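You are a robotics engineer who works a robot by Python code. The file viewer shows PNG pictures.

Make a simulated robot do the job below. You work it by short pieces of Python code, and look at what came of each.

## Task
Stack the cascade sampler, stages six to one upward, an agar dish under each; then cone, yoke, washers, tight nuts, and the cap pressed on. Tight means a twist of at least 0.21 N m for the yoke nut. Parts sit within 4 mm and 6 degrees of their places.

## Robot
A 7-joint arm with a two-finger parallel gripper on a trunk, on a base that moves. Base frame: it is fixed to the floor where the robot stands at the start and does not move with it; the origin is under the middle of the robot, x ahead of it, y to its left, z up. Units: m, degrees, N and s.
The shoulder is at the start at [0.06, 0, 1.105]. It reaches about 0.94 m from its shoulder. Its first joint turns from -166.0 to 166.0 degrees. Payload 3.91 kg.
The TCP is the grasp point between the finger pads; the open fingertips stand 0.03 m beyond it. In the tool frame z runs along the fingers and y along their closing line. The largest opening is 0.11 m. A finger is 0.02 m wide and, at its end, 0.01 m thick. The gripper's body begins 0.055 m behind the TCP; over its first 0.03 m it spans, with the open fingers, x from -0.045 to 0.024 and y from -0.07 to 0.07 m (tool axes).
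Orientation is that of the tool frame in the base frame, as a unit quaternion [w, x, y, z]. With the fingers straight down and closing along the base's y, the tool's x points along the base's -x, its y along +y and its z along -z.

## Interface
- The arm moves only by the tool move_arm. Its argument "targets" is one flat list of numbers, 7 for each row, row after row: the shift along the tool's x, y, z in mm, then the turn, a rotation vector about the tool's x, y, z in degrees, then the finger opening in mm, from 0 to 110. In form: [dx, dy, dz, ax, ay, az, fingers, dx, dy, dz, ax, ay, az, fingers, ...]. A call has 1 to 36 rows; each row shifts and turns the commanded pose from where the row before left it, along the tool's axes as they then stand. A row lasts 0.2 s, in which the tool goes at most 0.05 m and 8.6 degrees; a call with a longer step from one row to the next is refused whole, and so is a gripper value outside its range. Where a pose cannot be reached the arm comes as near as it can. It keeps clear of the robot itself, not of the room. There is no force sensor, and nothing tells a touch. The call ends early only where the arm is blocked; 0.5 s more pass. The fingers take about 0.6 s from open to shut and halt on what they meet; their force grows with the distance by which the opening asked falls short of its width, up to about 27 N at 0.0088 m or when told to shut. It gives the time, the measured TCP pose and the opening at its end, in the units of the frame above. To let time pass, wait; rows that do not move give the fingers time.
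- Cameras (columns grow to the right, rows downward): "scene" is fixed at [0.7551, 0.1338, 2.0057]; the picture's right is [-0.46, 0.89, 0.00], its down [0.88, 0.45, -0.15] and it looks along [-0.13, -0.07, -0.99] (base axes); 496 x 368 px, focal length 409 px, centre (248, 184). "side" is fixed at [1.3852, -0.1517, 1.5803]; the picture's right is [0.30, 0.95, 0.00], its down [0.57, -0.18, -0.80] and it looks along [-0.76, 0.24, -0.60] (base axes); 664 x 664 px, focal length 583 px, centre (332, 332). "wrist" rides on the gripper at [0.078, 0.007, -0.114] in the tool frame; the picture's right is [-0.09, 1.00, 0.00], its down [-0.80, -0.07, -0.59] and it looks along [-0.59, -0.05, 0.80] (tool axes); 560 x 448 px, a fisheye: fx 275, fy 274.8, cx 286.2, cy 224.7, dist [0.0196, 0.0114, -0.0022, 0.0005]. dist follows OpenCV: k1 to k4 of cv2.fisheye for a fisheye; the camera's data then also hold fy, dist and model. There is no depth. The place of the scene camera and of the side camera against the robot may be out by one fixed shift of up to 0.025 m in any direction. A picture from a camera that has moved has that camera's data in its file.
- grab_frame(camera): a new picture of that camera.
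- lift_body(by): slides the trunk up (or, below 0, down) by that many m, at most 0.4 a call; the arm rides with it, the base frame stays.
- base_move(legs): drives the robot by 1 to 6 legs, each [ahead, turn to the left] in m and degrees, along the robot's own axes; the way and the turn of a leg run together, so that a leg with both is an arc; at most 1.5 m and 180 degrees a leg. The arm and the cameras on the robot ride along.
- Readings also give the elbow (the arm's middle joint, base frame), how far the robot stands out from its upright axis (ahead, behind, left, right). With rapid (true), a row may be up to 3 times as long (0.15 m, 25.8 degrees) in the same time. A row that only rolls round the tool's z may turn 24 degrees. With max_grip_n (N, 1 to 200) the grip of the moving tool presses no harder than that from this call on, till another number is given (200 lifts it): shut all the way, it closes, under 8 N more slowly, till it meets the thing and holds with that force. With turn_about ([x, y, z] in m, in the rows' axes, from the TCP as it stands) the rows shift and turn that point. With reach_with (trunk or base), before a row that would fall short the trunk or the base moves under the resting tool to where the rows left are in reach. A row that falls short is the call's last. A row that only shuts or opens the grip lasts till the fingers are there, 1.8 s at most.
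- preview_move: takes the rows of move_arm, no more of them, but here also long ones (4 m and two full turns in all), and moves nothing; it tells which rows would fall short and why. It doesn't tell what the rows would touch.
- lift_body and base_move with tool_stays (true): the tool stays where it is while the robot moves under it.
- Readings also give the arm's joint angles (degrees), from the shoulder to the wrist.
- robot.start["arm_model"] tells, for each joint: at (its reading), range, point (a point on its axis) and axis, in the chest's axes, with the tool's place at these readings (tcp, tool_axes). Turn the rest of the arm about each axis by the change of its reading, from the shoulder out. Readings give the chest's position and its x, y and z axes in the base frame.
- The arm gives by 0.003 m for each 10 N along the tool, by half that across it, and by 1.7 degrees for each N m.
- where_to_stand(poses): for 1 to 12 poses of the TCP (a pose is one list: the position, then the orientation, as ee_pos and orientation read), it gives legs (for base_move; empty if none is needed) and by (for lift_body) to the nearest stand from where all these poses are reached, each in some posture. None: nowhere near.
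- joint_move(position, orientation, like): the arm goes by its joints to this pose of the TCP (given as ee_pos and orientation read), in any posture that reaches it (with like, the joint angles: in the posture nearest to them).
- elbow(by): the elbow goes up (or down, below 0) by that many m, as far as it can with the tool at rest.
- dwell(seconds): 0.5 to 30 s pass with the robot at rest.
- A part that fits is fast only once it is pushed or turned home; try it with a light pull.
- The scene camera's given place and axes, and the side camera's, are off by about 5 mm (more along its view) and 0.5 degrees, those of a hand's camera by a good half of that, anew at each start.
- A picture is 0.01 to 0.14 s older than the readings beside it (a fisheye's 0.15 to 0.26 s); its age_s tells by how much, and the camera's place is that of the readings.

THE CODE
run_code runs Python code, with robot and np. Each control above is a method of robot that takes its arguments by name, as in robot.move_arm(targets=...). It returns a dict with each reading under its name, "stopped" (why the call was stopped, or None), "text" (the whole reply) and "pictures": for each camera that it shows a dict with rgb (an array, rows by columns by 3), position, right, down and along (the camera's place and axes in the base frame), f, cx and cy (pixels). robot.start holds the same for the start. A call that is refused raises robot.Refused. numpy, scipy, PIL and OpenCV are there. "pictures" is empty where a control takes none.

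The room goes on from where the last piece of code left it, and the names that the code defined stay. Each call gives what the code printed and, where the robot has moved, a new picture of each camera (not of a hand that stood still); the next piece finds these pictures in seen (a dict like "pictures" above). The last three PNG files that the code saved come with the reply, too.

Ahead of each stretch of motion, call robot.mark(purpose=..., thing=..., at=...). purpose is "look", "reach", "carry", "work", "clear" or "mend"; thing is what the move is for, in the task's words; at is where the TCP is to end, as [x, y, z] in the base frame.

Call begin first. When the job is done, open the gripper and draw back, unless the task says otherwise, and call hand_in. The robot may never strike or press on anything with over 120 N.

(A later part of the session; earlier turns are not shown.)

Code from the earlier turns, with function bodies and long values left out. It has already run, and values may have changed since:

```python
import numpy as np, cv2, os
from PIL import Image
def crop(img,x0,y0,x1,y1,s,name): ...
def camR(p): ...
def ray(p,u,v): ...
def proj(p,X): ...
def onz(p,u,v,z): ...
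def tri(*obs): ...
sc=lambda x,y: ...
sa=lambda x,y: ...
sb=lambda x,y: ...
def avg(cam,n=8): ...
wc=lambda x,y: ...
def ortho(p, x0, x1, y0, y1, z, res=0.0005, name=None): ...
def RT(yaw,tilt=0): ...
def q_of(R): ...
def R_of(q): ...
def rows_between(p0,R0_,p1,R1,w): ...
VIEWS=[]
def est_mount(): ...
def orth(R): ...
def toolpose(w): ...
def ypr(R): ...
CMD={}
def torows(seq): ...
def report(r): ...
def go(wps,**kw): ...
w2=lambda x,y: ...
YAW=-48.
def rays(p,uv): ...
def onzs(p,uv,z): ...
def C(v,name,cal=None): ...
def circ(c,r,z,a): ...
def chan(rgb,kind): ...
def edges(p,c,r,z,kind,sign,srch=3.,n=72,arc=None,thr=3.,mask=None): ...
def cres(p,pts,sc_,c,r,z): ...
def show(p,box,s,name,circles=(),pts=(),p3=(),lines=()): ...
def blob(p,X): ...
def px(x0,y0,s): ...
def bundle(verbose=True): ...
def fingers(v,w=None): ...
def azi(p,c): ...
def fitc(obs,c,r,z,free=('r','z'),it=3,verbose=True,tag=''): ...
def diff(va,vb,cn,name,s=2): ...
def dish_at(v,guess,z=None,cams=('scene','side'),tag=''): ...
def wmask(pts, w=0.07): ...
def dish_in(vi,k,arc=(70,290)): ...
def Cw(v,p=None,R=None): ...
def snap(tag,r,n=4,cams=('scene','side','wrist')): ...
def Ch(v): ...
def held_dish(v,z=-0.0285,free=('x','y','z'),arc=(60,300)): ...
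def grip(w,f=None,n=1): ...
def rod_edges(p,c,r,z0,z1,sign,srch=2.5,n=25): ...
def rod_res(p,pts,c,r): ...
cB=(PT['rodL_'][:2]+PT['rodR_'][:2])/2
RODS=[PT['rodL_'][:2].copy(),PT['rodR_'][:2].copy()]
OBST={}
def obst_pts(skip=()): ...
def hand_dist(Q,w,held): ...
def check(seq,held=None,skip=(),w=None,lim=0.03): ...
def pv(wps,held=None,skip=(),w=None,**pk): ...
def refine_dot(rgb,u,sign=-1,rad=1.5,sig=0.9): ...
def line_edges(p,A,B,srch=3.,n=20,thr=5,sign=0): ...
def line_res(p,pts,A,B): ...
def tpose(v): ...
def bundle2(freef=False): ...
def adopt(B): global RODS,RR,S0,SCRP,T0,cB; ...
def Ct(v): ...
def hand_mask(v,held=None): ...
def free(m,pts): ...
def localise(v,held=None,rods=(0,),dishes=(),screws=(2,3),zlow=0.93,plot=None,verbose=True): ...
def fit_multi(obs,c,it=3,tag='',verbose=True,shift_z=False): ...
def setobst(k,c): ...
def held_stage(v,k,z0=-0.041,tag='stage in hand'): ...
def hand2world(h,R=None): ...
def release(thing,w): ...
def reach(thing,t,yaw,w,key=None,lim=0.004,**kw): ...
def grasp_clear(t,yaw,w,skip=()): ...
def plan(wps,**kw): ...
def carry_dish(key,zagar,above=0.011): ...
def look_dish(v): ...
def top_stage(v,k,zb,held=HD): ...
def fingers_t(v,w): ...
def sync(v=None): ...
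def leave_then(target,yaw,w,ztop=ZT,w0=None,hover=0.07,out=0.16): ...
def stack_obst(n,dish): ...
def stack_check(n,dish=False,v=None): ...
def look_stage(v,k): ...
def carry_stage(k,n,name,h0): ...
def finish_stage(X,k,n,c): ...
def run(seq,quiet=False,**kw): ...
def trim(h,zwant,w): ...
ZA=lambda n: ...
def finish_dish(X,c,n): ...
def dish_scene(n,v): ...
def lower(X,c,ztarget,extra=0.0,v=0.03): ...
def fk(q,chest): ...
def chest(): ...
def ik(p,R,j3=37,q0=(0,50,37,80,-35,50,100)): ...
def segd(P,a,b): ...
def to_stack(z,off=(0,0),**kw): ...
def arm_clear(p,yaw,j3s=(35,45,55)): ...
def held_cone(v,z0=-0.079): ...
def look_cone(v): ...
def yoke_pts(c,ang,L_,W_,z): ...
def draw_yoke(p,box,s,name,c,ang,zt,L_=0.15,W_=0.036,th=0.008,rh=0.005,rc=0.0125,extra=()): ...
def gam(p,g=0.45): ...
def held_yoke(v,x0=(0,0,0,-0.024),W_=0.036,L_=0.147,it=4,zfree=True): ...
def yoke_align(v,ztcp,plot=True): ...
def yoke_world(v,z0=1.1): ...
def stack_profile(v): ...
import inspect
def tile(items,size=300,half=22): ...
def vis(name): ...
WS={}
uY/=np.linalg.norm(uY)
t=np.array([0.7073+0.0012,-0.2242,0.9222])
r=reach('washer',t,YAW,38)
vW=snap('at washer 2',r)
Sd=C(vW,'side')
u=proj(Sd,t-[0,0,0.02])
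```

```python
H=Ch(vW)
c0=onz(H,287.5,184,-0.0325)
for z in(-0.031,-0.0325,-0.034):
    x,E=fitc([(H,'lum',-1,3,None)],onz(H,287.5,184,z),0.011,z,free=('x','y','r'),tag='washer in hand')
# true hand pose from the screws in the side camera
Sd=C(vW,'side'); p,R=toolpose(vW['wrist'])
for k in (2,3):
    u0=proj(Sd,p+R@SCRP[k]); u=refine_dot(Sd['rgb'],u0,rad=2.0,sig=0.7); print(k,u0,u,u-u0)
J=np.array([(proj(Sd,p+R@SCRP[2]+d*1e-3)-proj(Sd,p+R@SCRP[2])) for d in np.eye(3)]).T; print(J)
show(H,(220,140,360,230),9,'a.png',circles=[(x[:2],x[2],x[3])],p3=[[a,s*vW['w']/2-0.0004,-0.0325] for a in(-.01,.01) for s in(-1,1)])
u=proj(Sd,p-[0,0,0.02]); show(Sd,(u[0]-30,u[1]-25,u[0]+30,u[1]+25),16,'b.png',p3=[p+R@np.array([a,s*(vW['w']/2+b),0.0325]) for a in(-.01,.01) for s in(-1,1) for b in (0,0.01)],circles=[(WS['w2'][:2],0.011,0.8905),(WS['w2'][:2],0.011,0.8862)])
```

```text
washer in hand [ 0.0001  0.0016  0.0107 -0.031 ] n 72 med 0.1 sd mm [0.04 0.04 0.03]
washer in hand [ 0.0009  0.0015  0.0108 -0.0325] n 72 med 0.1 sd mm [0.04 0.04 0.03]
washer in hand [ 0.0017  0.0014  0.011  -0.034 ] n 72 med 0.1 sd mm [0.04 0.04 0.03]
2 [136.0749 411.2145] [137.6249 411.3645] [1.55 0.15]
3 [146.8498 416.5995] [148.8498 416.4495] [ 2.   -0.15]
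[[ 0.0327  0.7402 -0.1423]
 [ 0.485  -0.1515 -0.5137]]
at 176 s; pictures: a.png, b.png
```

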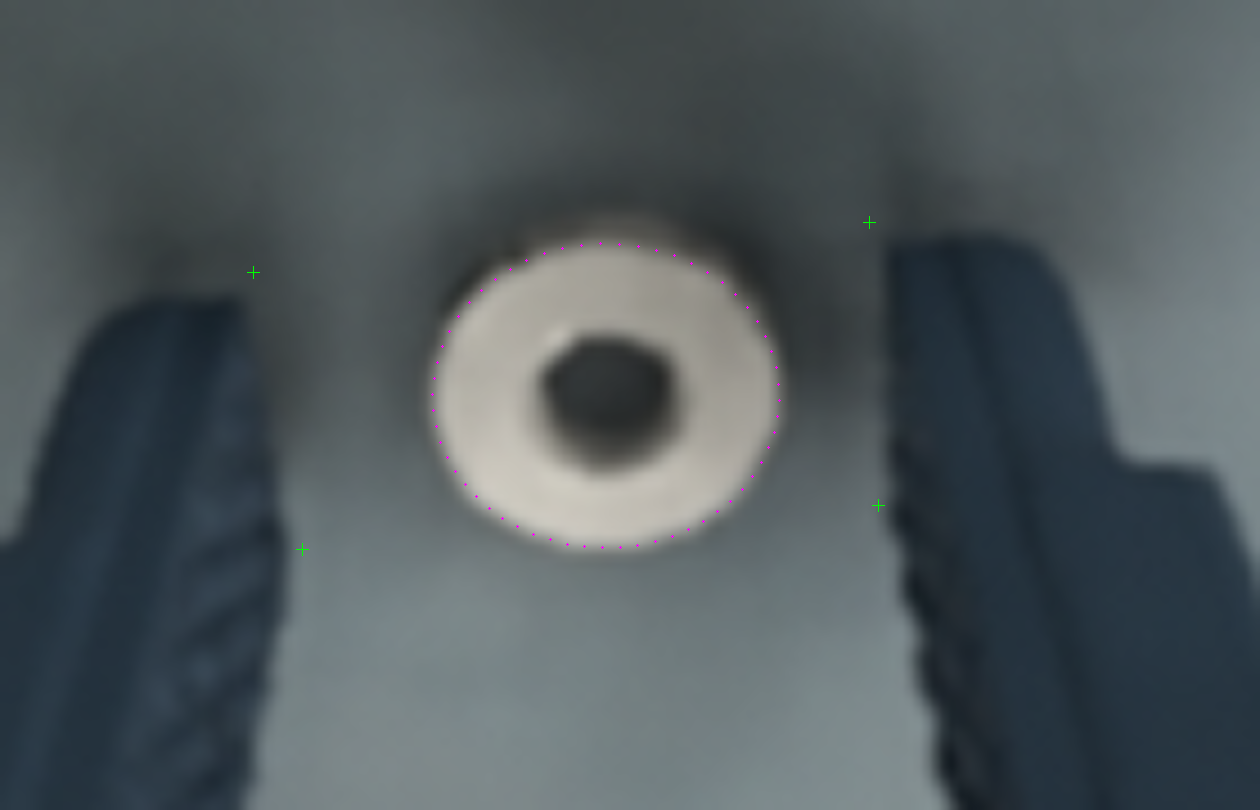

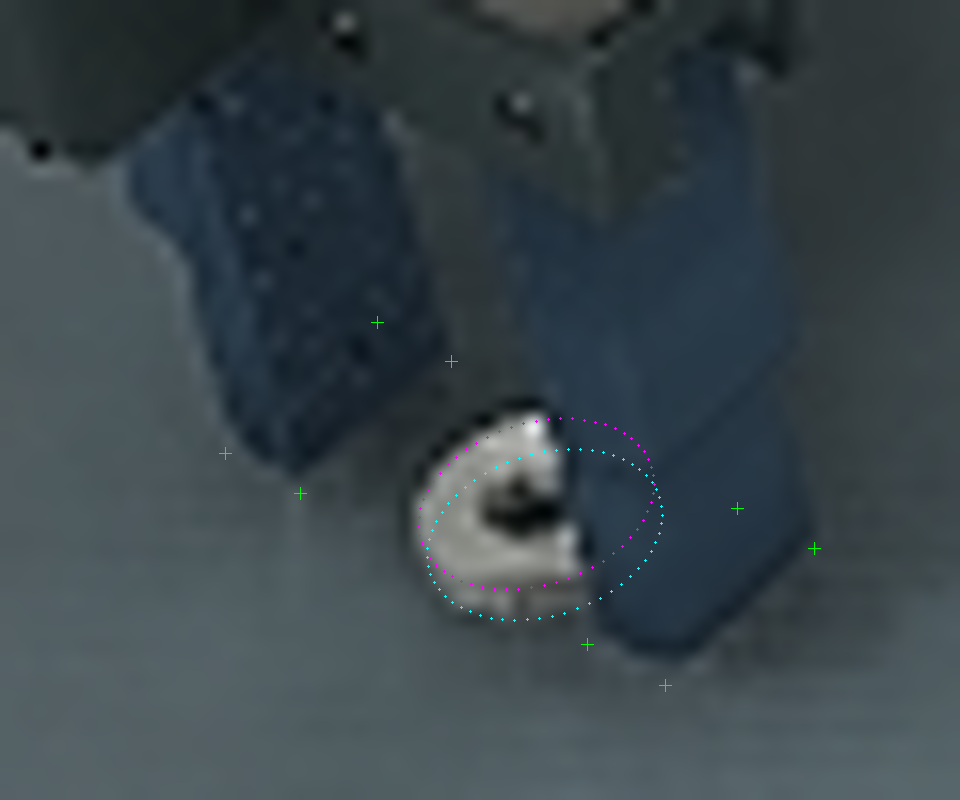

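```python
d=hand2world([0.0008,0.0017,0])+[0,0,-0.0052]; print(d)
t=CMD['p']+d
robot.mark(purpose='reach',thing='washer',at=list(map(float,t)))
r=go([(t,None,32)],v=0.03,acc=0.2)
vW2=snap('at washer 2, low',r)
def wash_hand(v,z,u=None,free=('x','y','r'),r_=0.0109,verbose=True,arc=None):
    H=Ch(v); c0=onz(H,*u,z) if u is not None else np.array([0,0])
    x,E=fitc([(H,'lum',-1,4,arc)],c0,r_,z,free=free,tag='washer in hand',verbose=verbose); return x
for z in(-0.027,-0.028,-0.029): x=wash_hand(vW2,z)
H=Ch(vW2); Sd=C(vW2,'side'); p,R=toolpose(vW2['wrist'])
for k in (2,3):
    u0=proj(Sd,p+R@SCRP[k]); u=refine_dot(Sd['rgb'],u0+[1.5,0],rad=2.0,sig=0.7); print(k,u0,u,u-u0)
show(H,(220,140,360,230),9,'a.png',circles=[(x[:2],x[2],x[3])])
u=proj(Sd,p-[0,0,0.02]); show(Sd,(u[0]-30,u[1]-25,u[0]+30,u[1]+25),16,'b.png')
```

```text
[ 0.0018  0.0005 -0.0052]
t 176.9 cmd [ 0.7103 -0.2237  0.917 ] [-48.   0.   0.] | cam-derived [ 0.7099 -0.2248  0.918 ] [-47.93  -0.02  -0.17] | read [0.7083, -0.2229, 0.9183] w 0.0314 j [51.9, 45.0, 30.3, 99.0, -30.6, 44.7, 45.6] chest z 1.1044
washer in hand [-0.0004 -0.001   0.0109 -0.027 ] n 72 med 0.11 sd mm [0.04 0.04 0.03]
washer in hand [ 0.0001 -0.001   0.011  -0.028 ] n 72 med 0.1 sd mm [0.04 0.04 0.03]
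washer in hand [ 0.0007 -0.0011  0.0111 -0.029 ] n 72 med 0.1 sd mm [0.04 0.04 0.03]
2 [137.6462 415.2813] [138.0962 413.6813] [ 0.45 -1.6 ]
3 [148.4302 420.6919] [150.0802 419.9419] [ 1.65 -0.75]
at 177 s; pictures: scene, wrist, side, a.png, b.png
```

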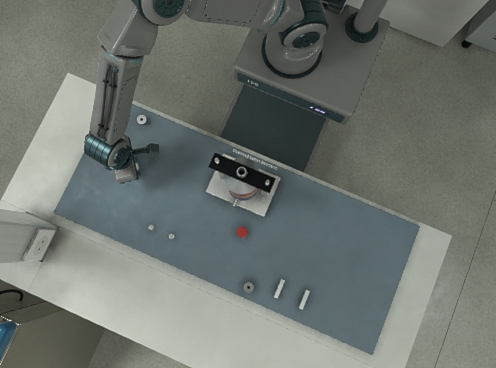

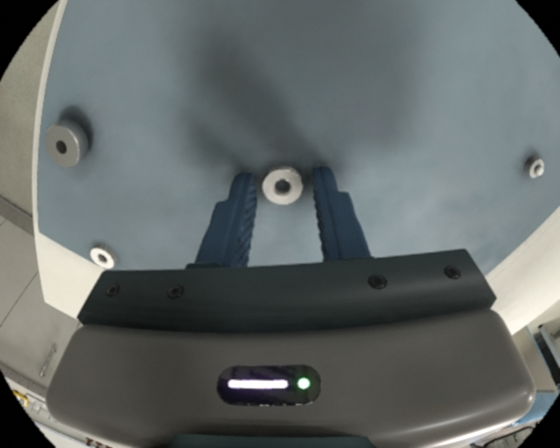

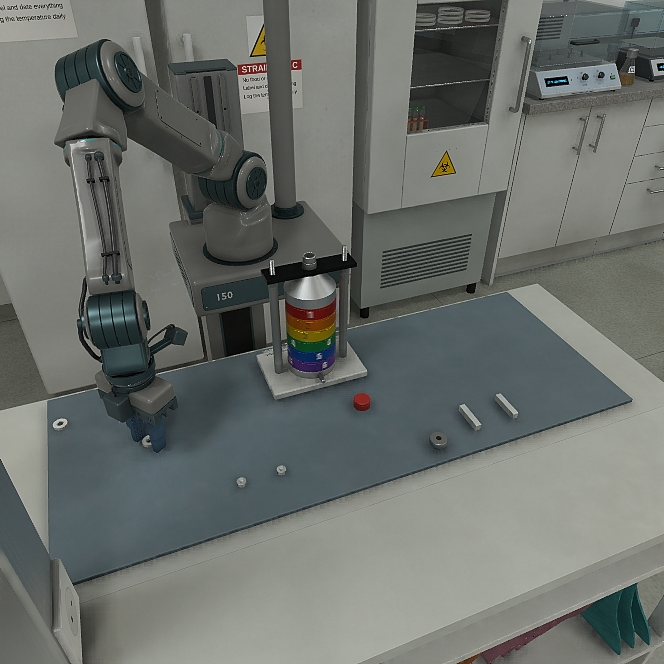

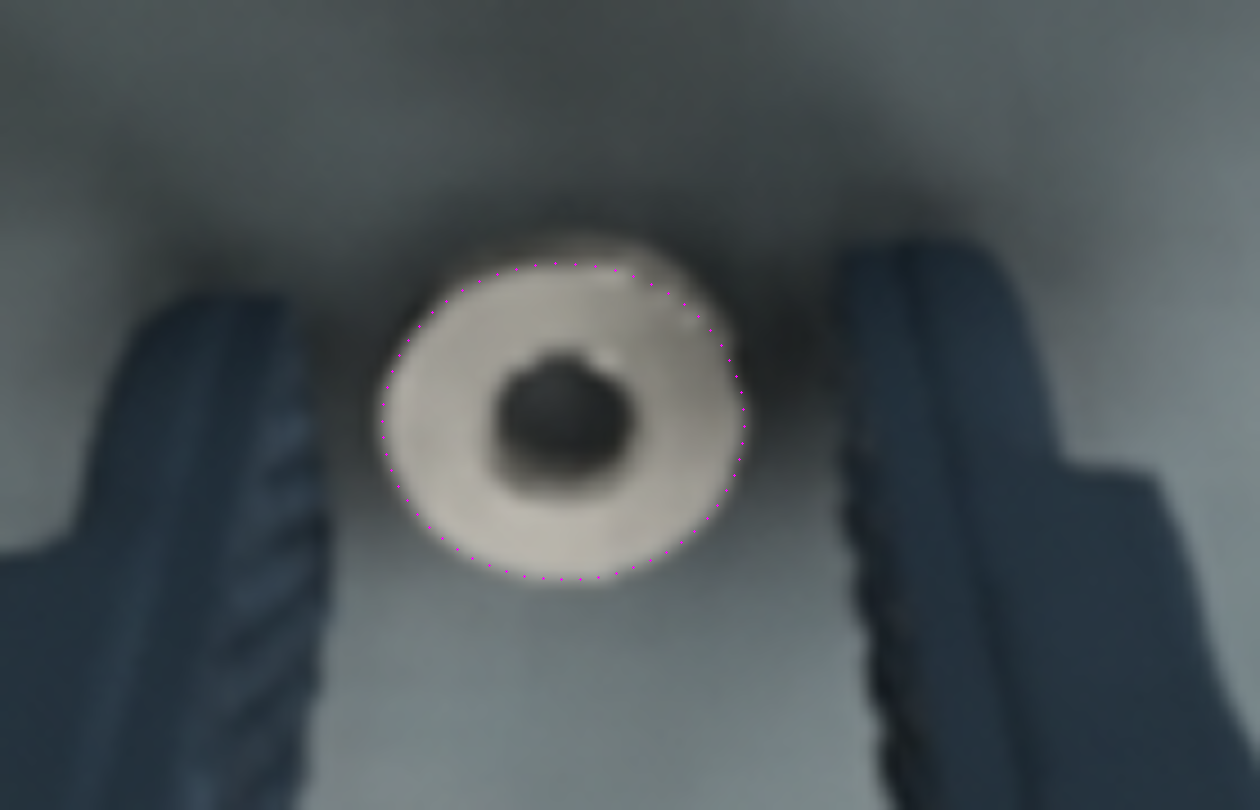

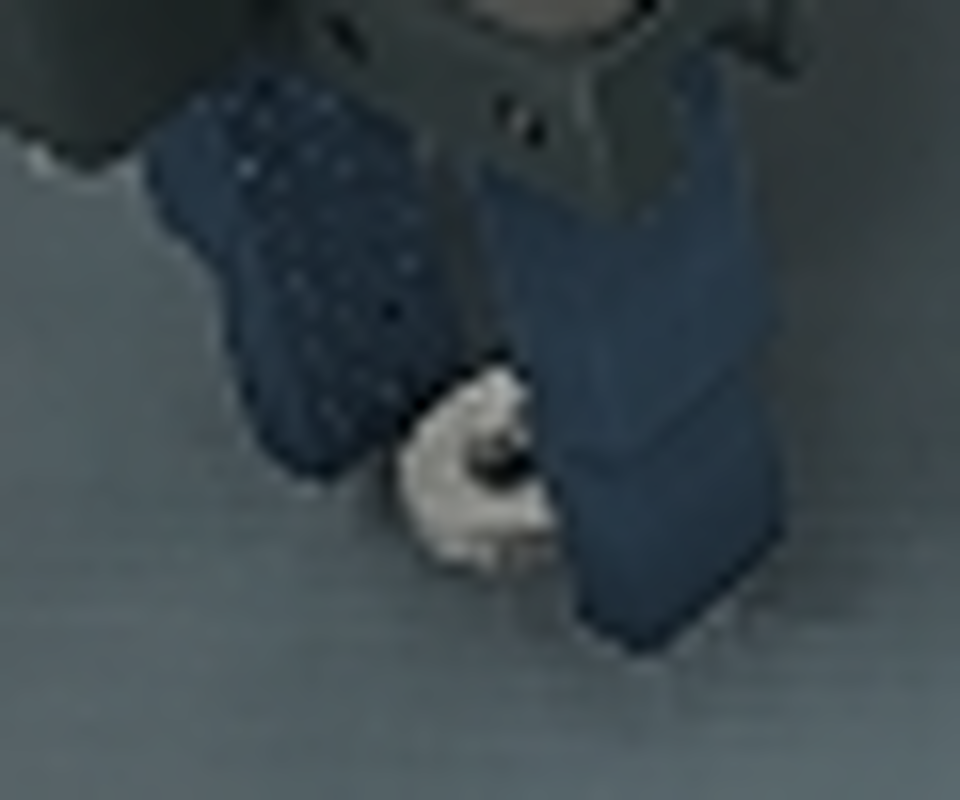

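```python
r=grip(0,12)
vW3=snap('washer 2 gripped',r)
for z in(-0.027,-0.028): x=wash_hand(vW3,z)
H=Ch(vW3); Sd=C(vW3,'side'); p,R=toolpose(vW3['wrist'])
show(H,(220,140,360,230),9,'a.png',circles=[(x[:2],x[2],x[3])])
u=proj(Sd,p-[0,0,0.02]); show(Sd,(u[0]-30,u[1]-25,u[0]+30,u[1]+25),16,'b.png')
# the stack, now that the hand is away
u=proj(Sd,np.r_[cB,1.1]); show(Sd,(u[0]-60,u[1]-35,u[0]+60,u[1]+40),11,'c.png',circles=[(RODS[0][:2],0.004,1.1238),(RODS[1][:2],0.004,1.1238),(cB+[0.002,0],0.0097,1.1203)])
```

```text
t 178.1 cmd [ 0.7103 -0.2237  0.917 ] [-48.   0.   0.] | cam-derived [ 0.7101 -0.2249  0.918 ] [-47.9   -0.01  -0.12] | read [0.7085, -0.2229, 0.9182] w 0.0201 j [51.9, 45.0, 30.3, 99.0, -30.6, 44.7, 45.5] chest z 1.1044
washer in hand [ 0.001  -0.0005  0.0108 -0.027 ] n 67 med 0.34 sd mm [0.07 0.07 0.05]
washer in hand [ 0.0015 -0.0006  0.0109 -0.028 ] n 67 med 0.35 sd mm [0.07 0.07 0.05]
at 178 s; pictures: scene, wrist, side, a.png, b.png, c.png
```

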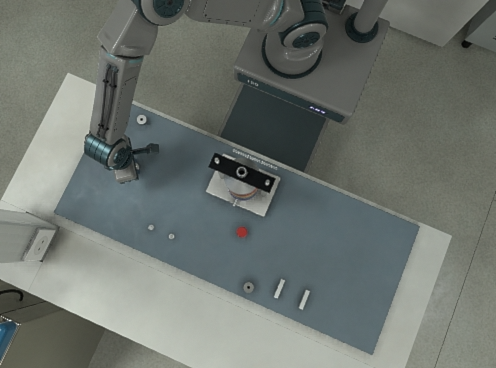

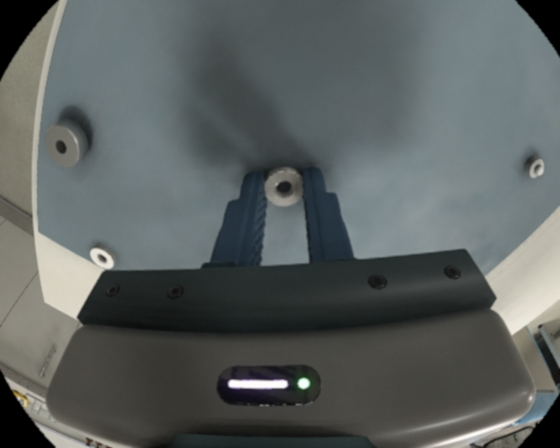

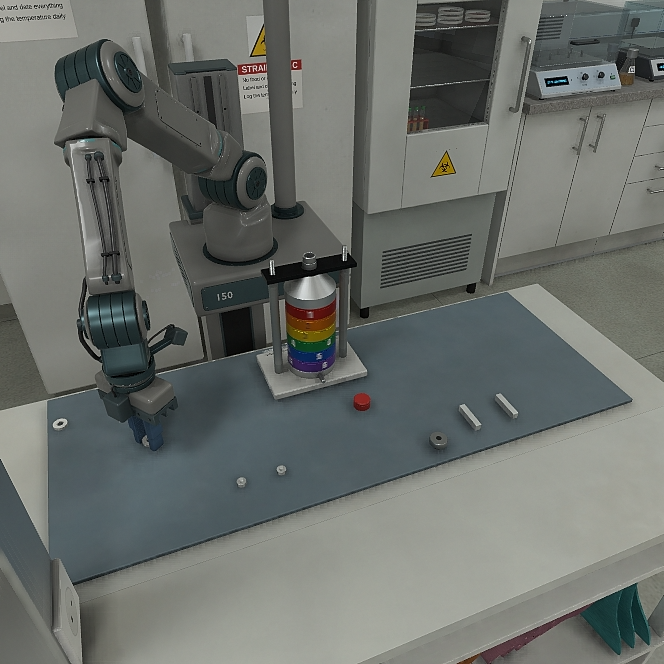

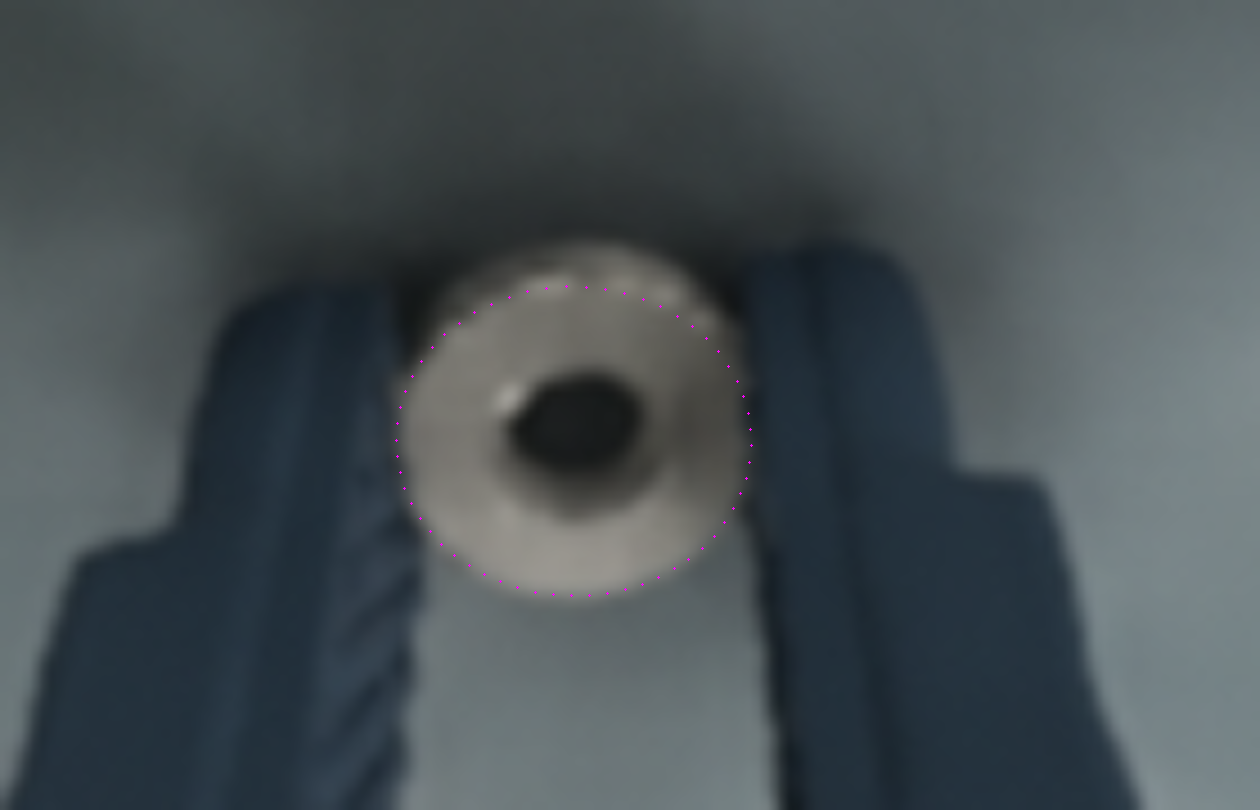

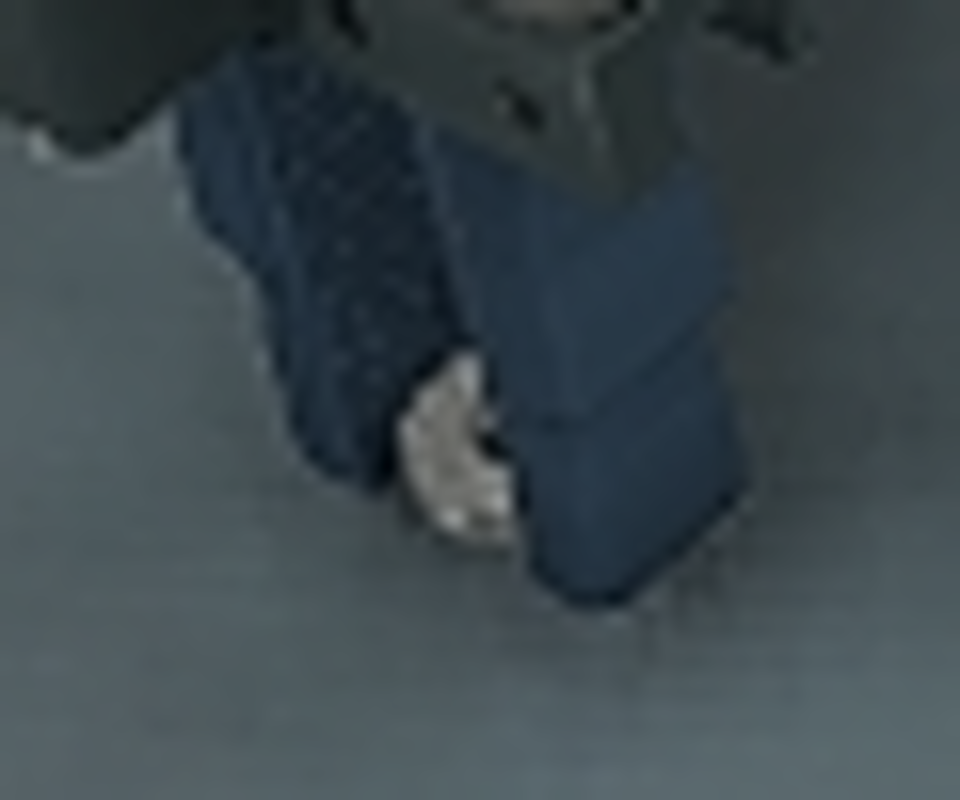

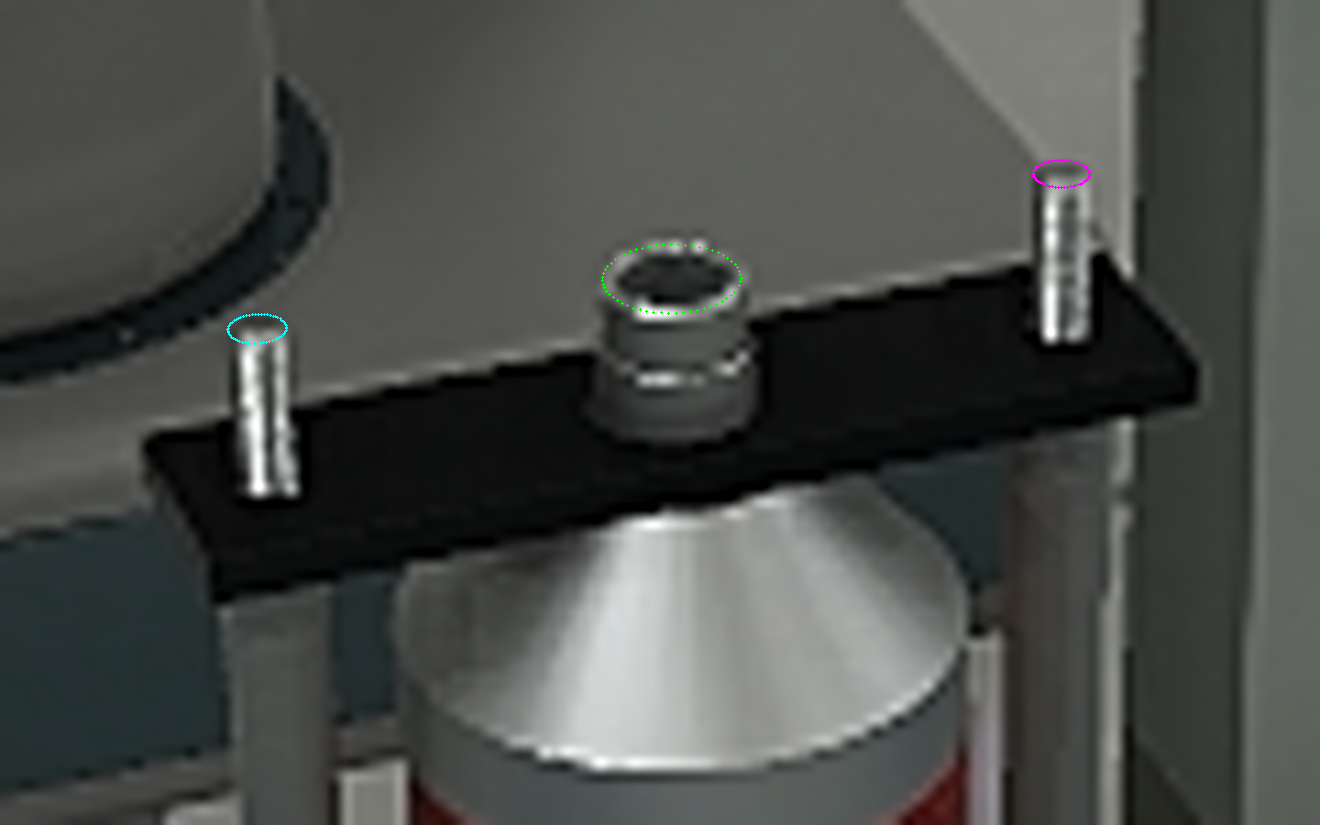

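```python
a=avg('wrist',10); b=avg('side',10); vW3['wrist']=a; vW3['side']=b
def cr(im,box,s,g=1.0):
    x0,y0,x1,y1=box; sub=im[y0:y1,x0:x1].astype(float)/255
    return cv2.resize((255*sub**g).astype(np.uint8),None,fx=s,fy=s,interpolation=cv2.INTER_CUBIC)
Image.fromarray(np.hstack([cr(v_['wrist']['rgb'],(256,158,312,214),12,0.7) for v_ in (vW2,vW3)])).save('a.png')
Image.fromarray(np.hstack([cr(v_['side']['rgb'],(134,426,166,458),14,0.7) for v_ in (vW,vW2,vW3)])).save('b.png')
```

```text
at 178 s; pictures: a.png, b.png
```

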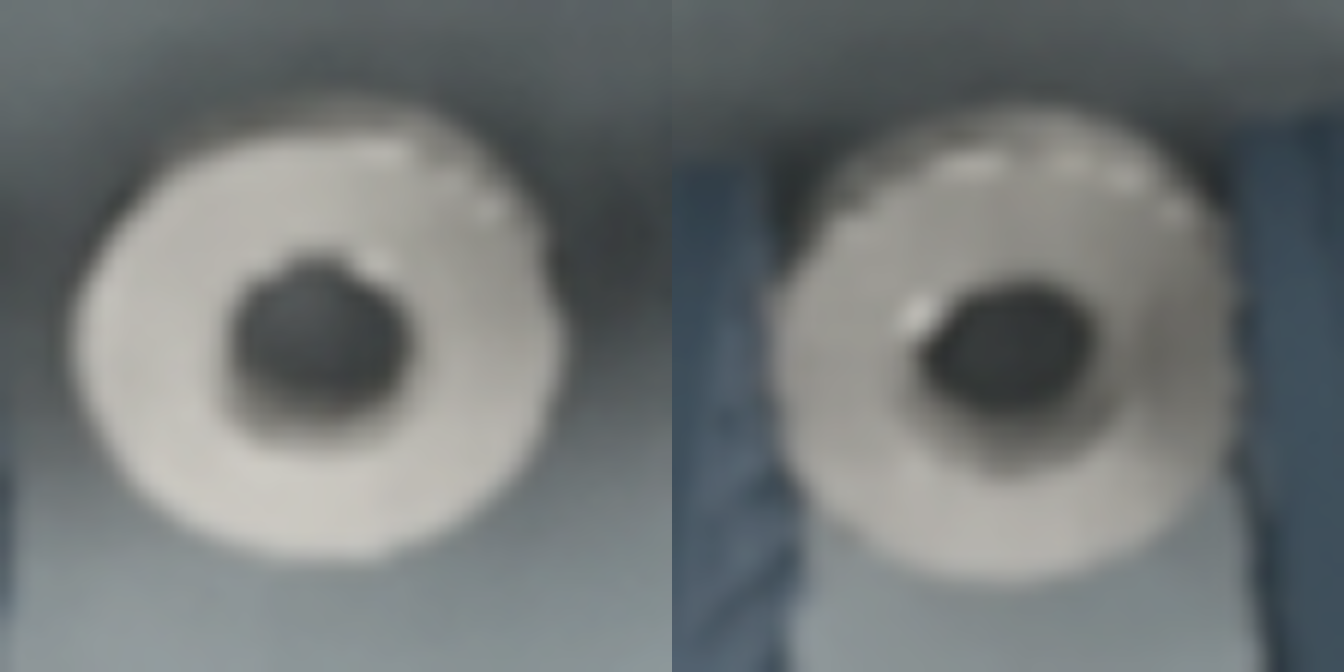

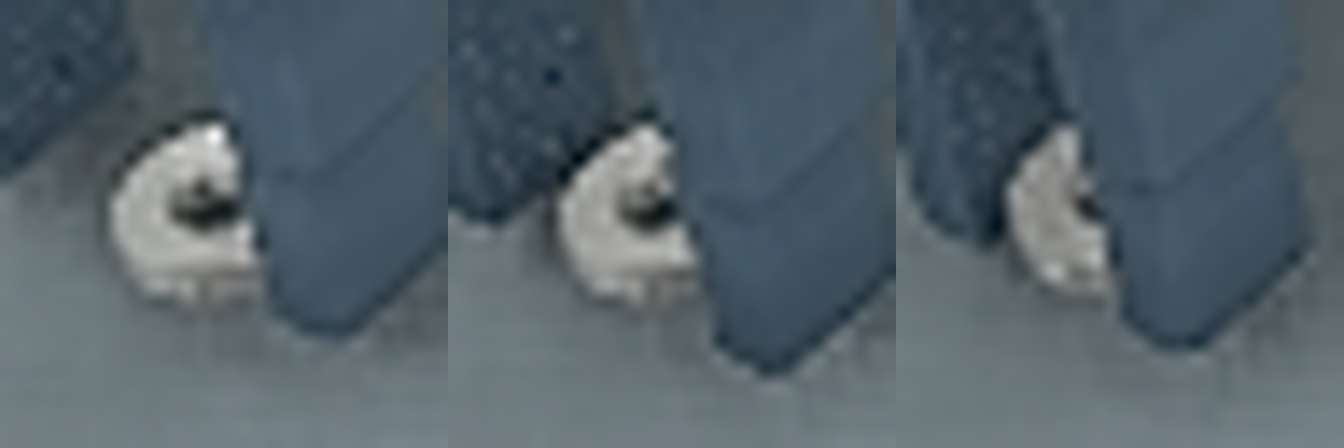

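```python
OBST.pop('w2',None)
def to_stud(k,z,off=(0,0),yaw=YAW,ztop=1.195,out=0.11,lift=0.06):
    here=CMD['p'].copy(); c=np.array(RODS[k][:2])+off; d=here[:2]-c; dist=np.linalg.norm(d); u=d/dist; y0=ypr(CMD['R'])[0]
    o=c+u*min(out,dist)
    return [(here+[0,0,lift],y0,None),([*o,ztop],y0+(yaw-y0)*0.7,None),([*c,ztop],yaw,None),([*c,z],yaw,None)]
hw=hand2world([0.0005,-0.0005,0])[:2]
seq=plan(to_stud(1,1.1615,off=-hw+[0.0008,0.0002])); check(seq,held=(0.011,0.027,0.032),w=21)
print(len(seq),robot.preview_move(targets=torows(seq[:36]))['text'])
robot.mark(purpose='carry',thing='washer',at=[*map(float,RODS[1][:2]),1.132])
r=run(seq)
vW4=snap('washer above right stud',r,n=6)
Image.fromarray(cr(vW4['wrist']['rgb'],(200,100,380,240),7,0.7)).save('a.png')
Sd=C(vW4,'side'); u=proj(Sd,np.r_[RODS[1][:2],1.125]); show(Sd,(u[0]-30,u[1]-30,u[0]+30,u[1]+25),16,'b.png')
```

```text
clearances mm: [(('rods', 'held'), np.float64(5.5), [0.622, 0.003, 1.162]), (('rods', 'fing'), np.float64(9.2), [0.622, 0.003, 1.162])]
13 every row is in reach
t 181.1 cmd [0.6223 0.0025 1.1615] [-48.   0.   0.] | cam-derived [0.6221 0.0012 1.1621] [-47.96   0.15  -0.16] | read [0.6211, 0.003, 1.1628] w 0.0201 j [50.4, 4.3, 47.2, 112.2, -3.5, 65.1, 50.4] chest z 1.1049
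at 181 s; pictures: scene, wrist, side, a.png, b.png
```

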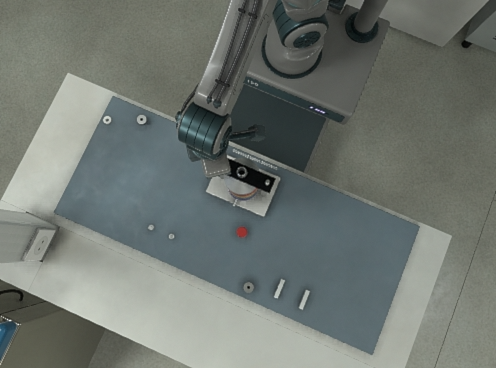

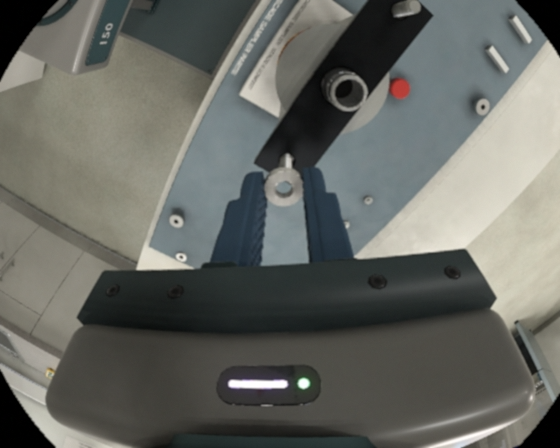

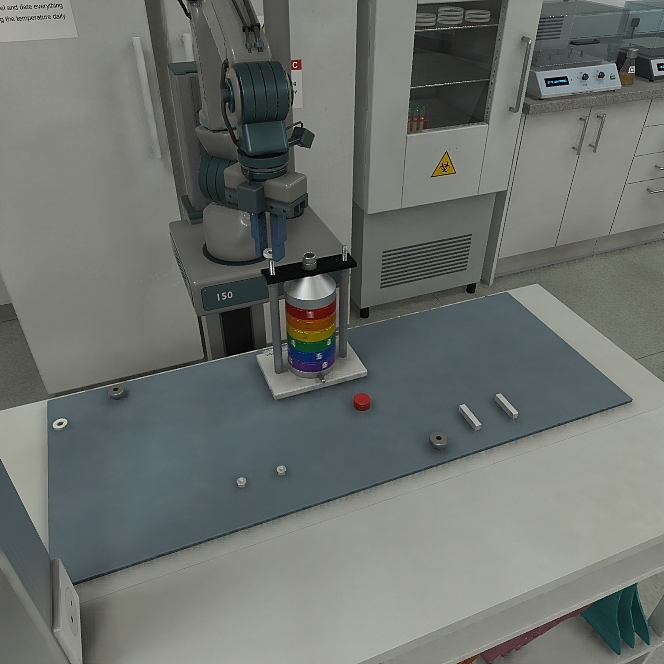

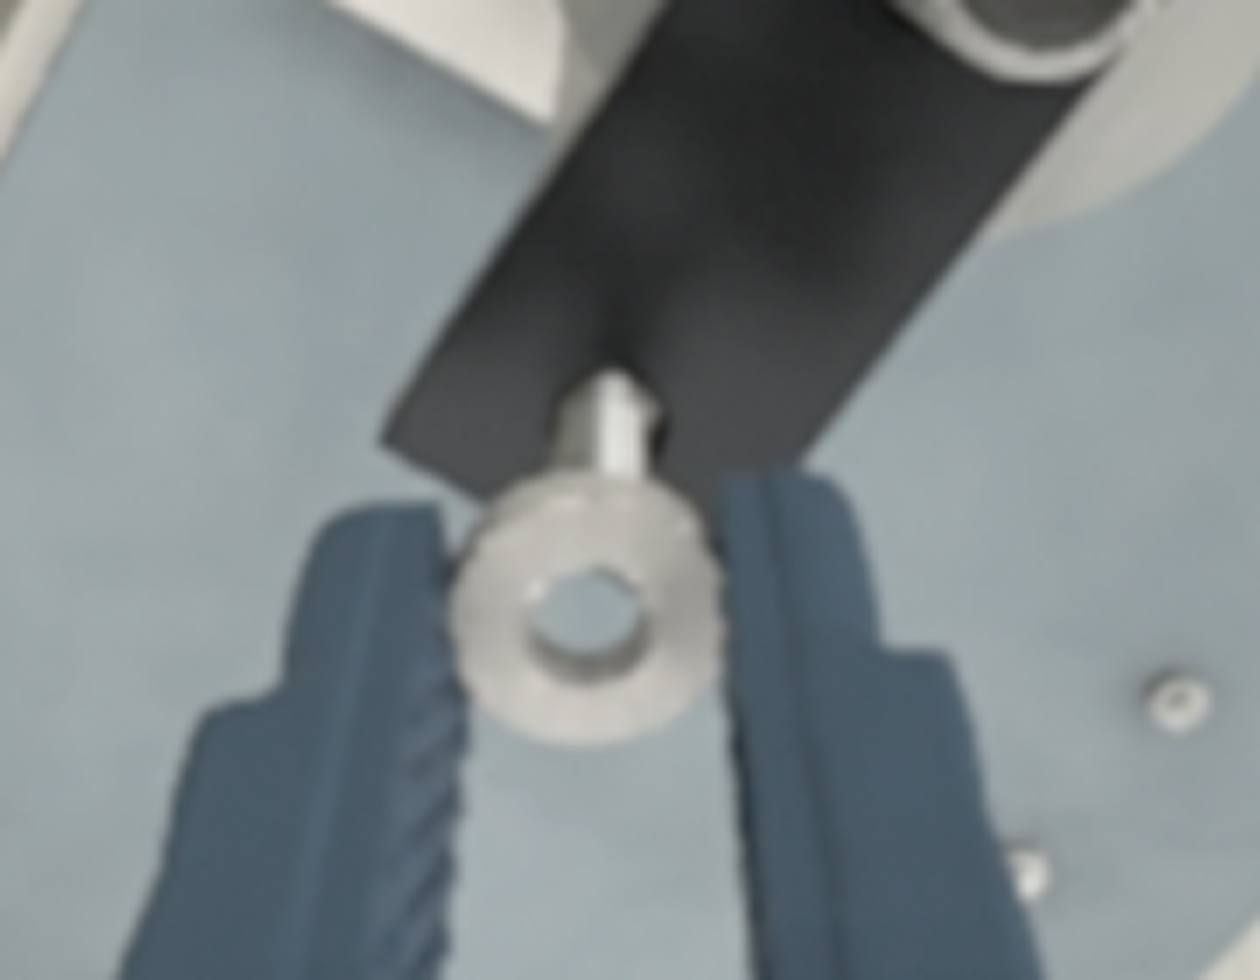

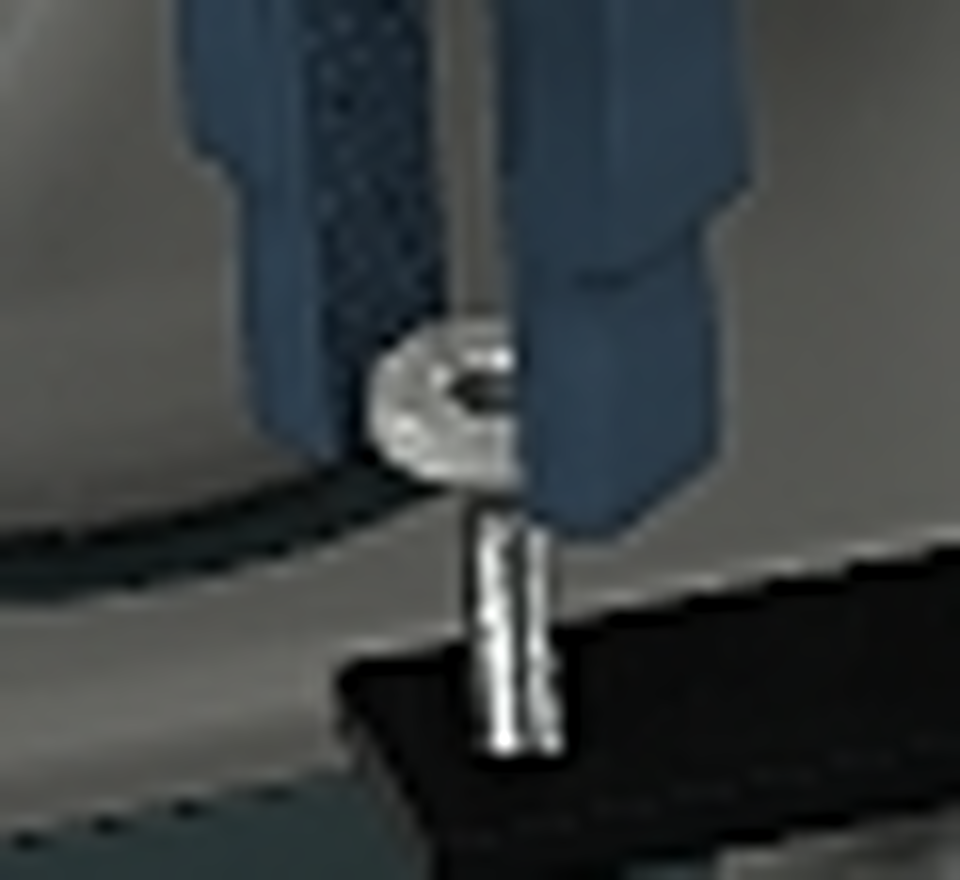

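```python
v=vW4; p,R=toolpose(v['wrist']); W=Cw(v,p,R)
im=show(W,(230,0,450,220),6,None,circles=[(RODS[0][:2],0.004,1.1238),(RODS[1][:2],0.004,1.1238),(cB+[0.002,0],0.0097,1.1203),(RODS[0][:2],0.004,1.0993),(RODS[1][:2],0.004,1.0993)])
Image.fromarray(im).save('a.png')
```

```text
at 181 s; pictures: a.png
```

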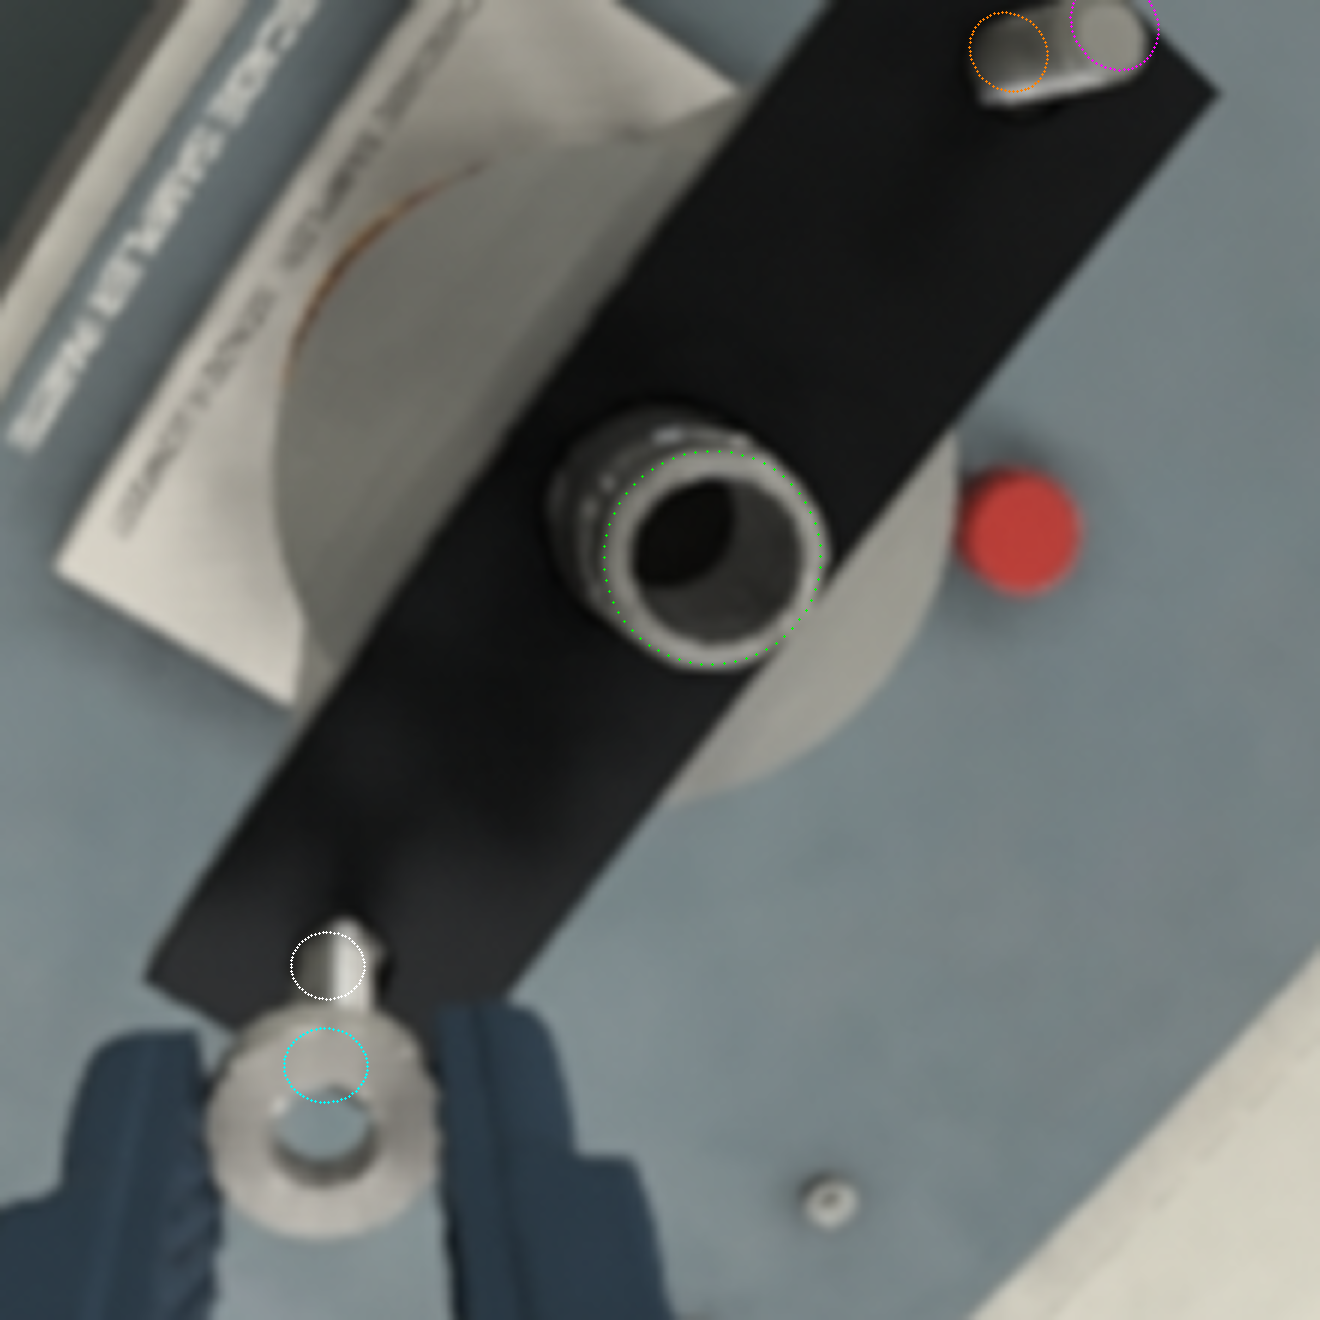

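```python
v=vW4; H=Ch(v); Sd=C(v,'side')
# washer in the hand frame, for several assumed heights
for z in(-0.025,-0.0265,-0.028):
    xo,Eo=fitc([(H,'yel',-1,2.5,[(110,250)])],onz(H,284,188.5,z),0.011,z,free=('x','y'),tag='outer far')
    xh,Eh=fitc([(H,'yel',1,2,[(-50,50)]),(H,'lum',1,1.5,[(110,250)])],xo[:2],0.0047,z,free=('x','y','r'),tag='   hole')
show(H,(256,148,316,214),16,'a.png',circles=[(xo[:2],0.011,z),(xh[:2],xh[2],z),(xh[:2],xh[2],z-0.004),(xo[:2],0.011,z-0.004)],pts=[e[1] for e in Eo+Eh])
p,R=toolpose(v['wrist'])
X=p+hand2world([xo[0],xo[1],z],R); print(X)
u=proj(Sd,np.r_[RODS[1][:2],1.125]); show(Sd,(u[0]-15,u[1]-18,u[0]+15,u[1]+18),28,'b.png',circles=[(X[:2],0.011,X[2]),(X[:2],0.0047,X[2]),(X[:2],0.011,X[2]-0.004),(RODS[1][:2],0.004,1.1238),(RODS[1][:2],0.004,1.0993)])
for k in (2,3):
    u0=proj(Sd,p+R@SCRP[k]); u=refine_dot(Sd['rgb'],u0,rad=2.0,sig=0.7); print(k,u0,u,u-u0)
```

```text
outer far [-0.0004 -0.0005  0.011  -0.025 ] n 35 med 0.19 sd mm [0.06 0.07]
   hole [ 0.0002 -0.0003  0.005  -0.025 ] n 60 med 0.1 sd mm [0.04 0.05 0.03]
outer far [ 0.0006 -0.0006  0.011  -0.0265] n 35 med 0.2 sd mm [0.07 0.09]
   hole [ 0.001  -0.0004  0.005  -0.0265] n 60 med 0.1 sd mm [0.04 0.05 0.03]
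outer far [ 0.0015 -0.0006  0.011  -0.028 ] n 35 med 0.2 sd mm [0.07 0.09]
   hole [ 0.0018 -0.0005  0.0051 -0.028 ] n 60 med 0.11 sd mm [0.04 0.05 0.03]
[ 0.6225 -0.0003  1.1341]
2 [271.2349 207.4579] [271.3349 207.2579] [ 0.1 -0.2]
3 [283.7605 210.8614] [283.5105 210.6614] [-0.25 -0.2 ]
at 181 s; pictures: a.png, b.png
```

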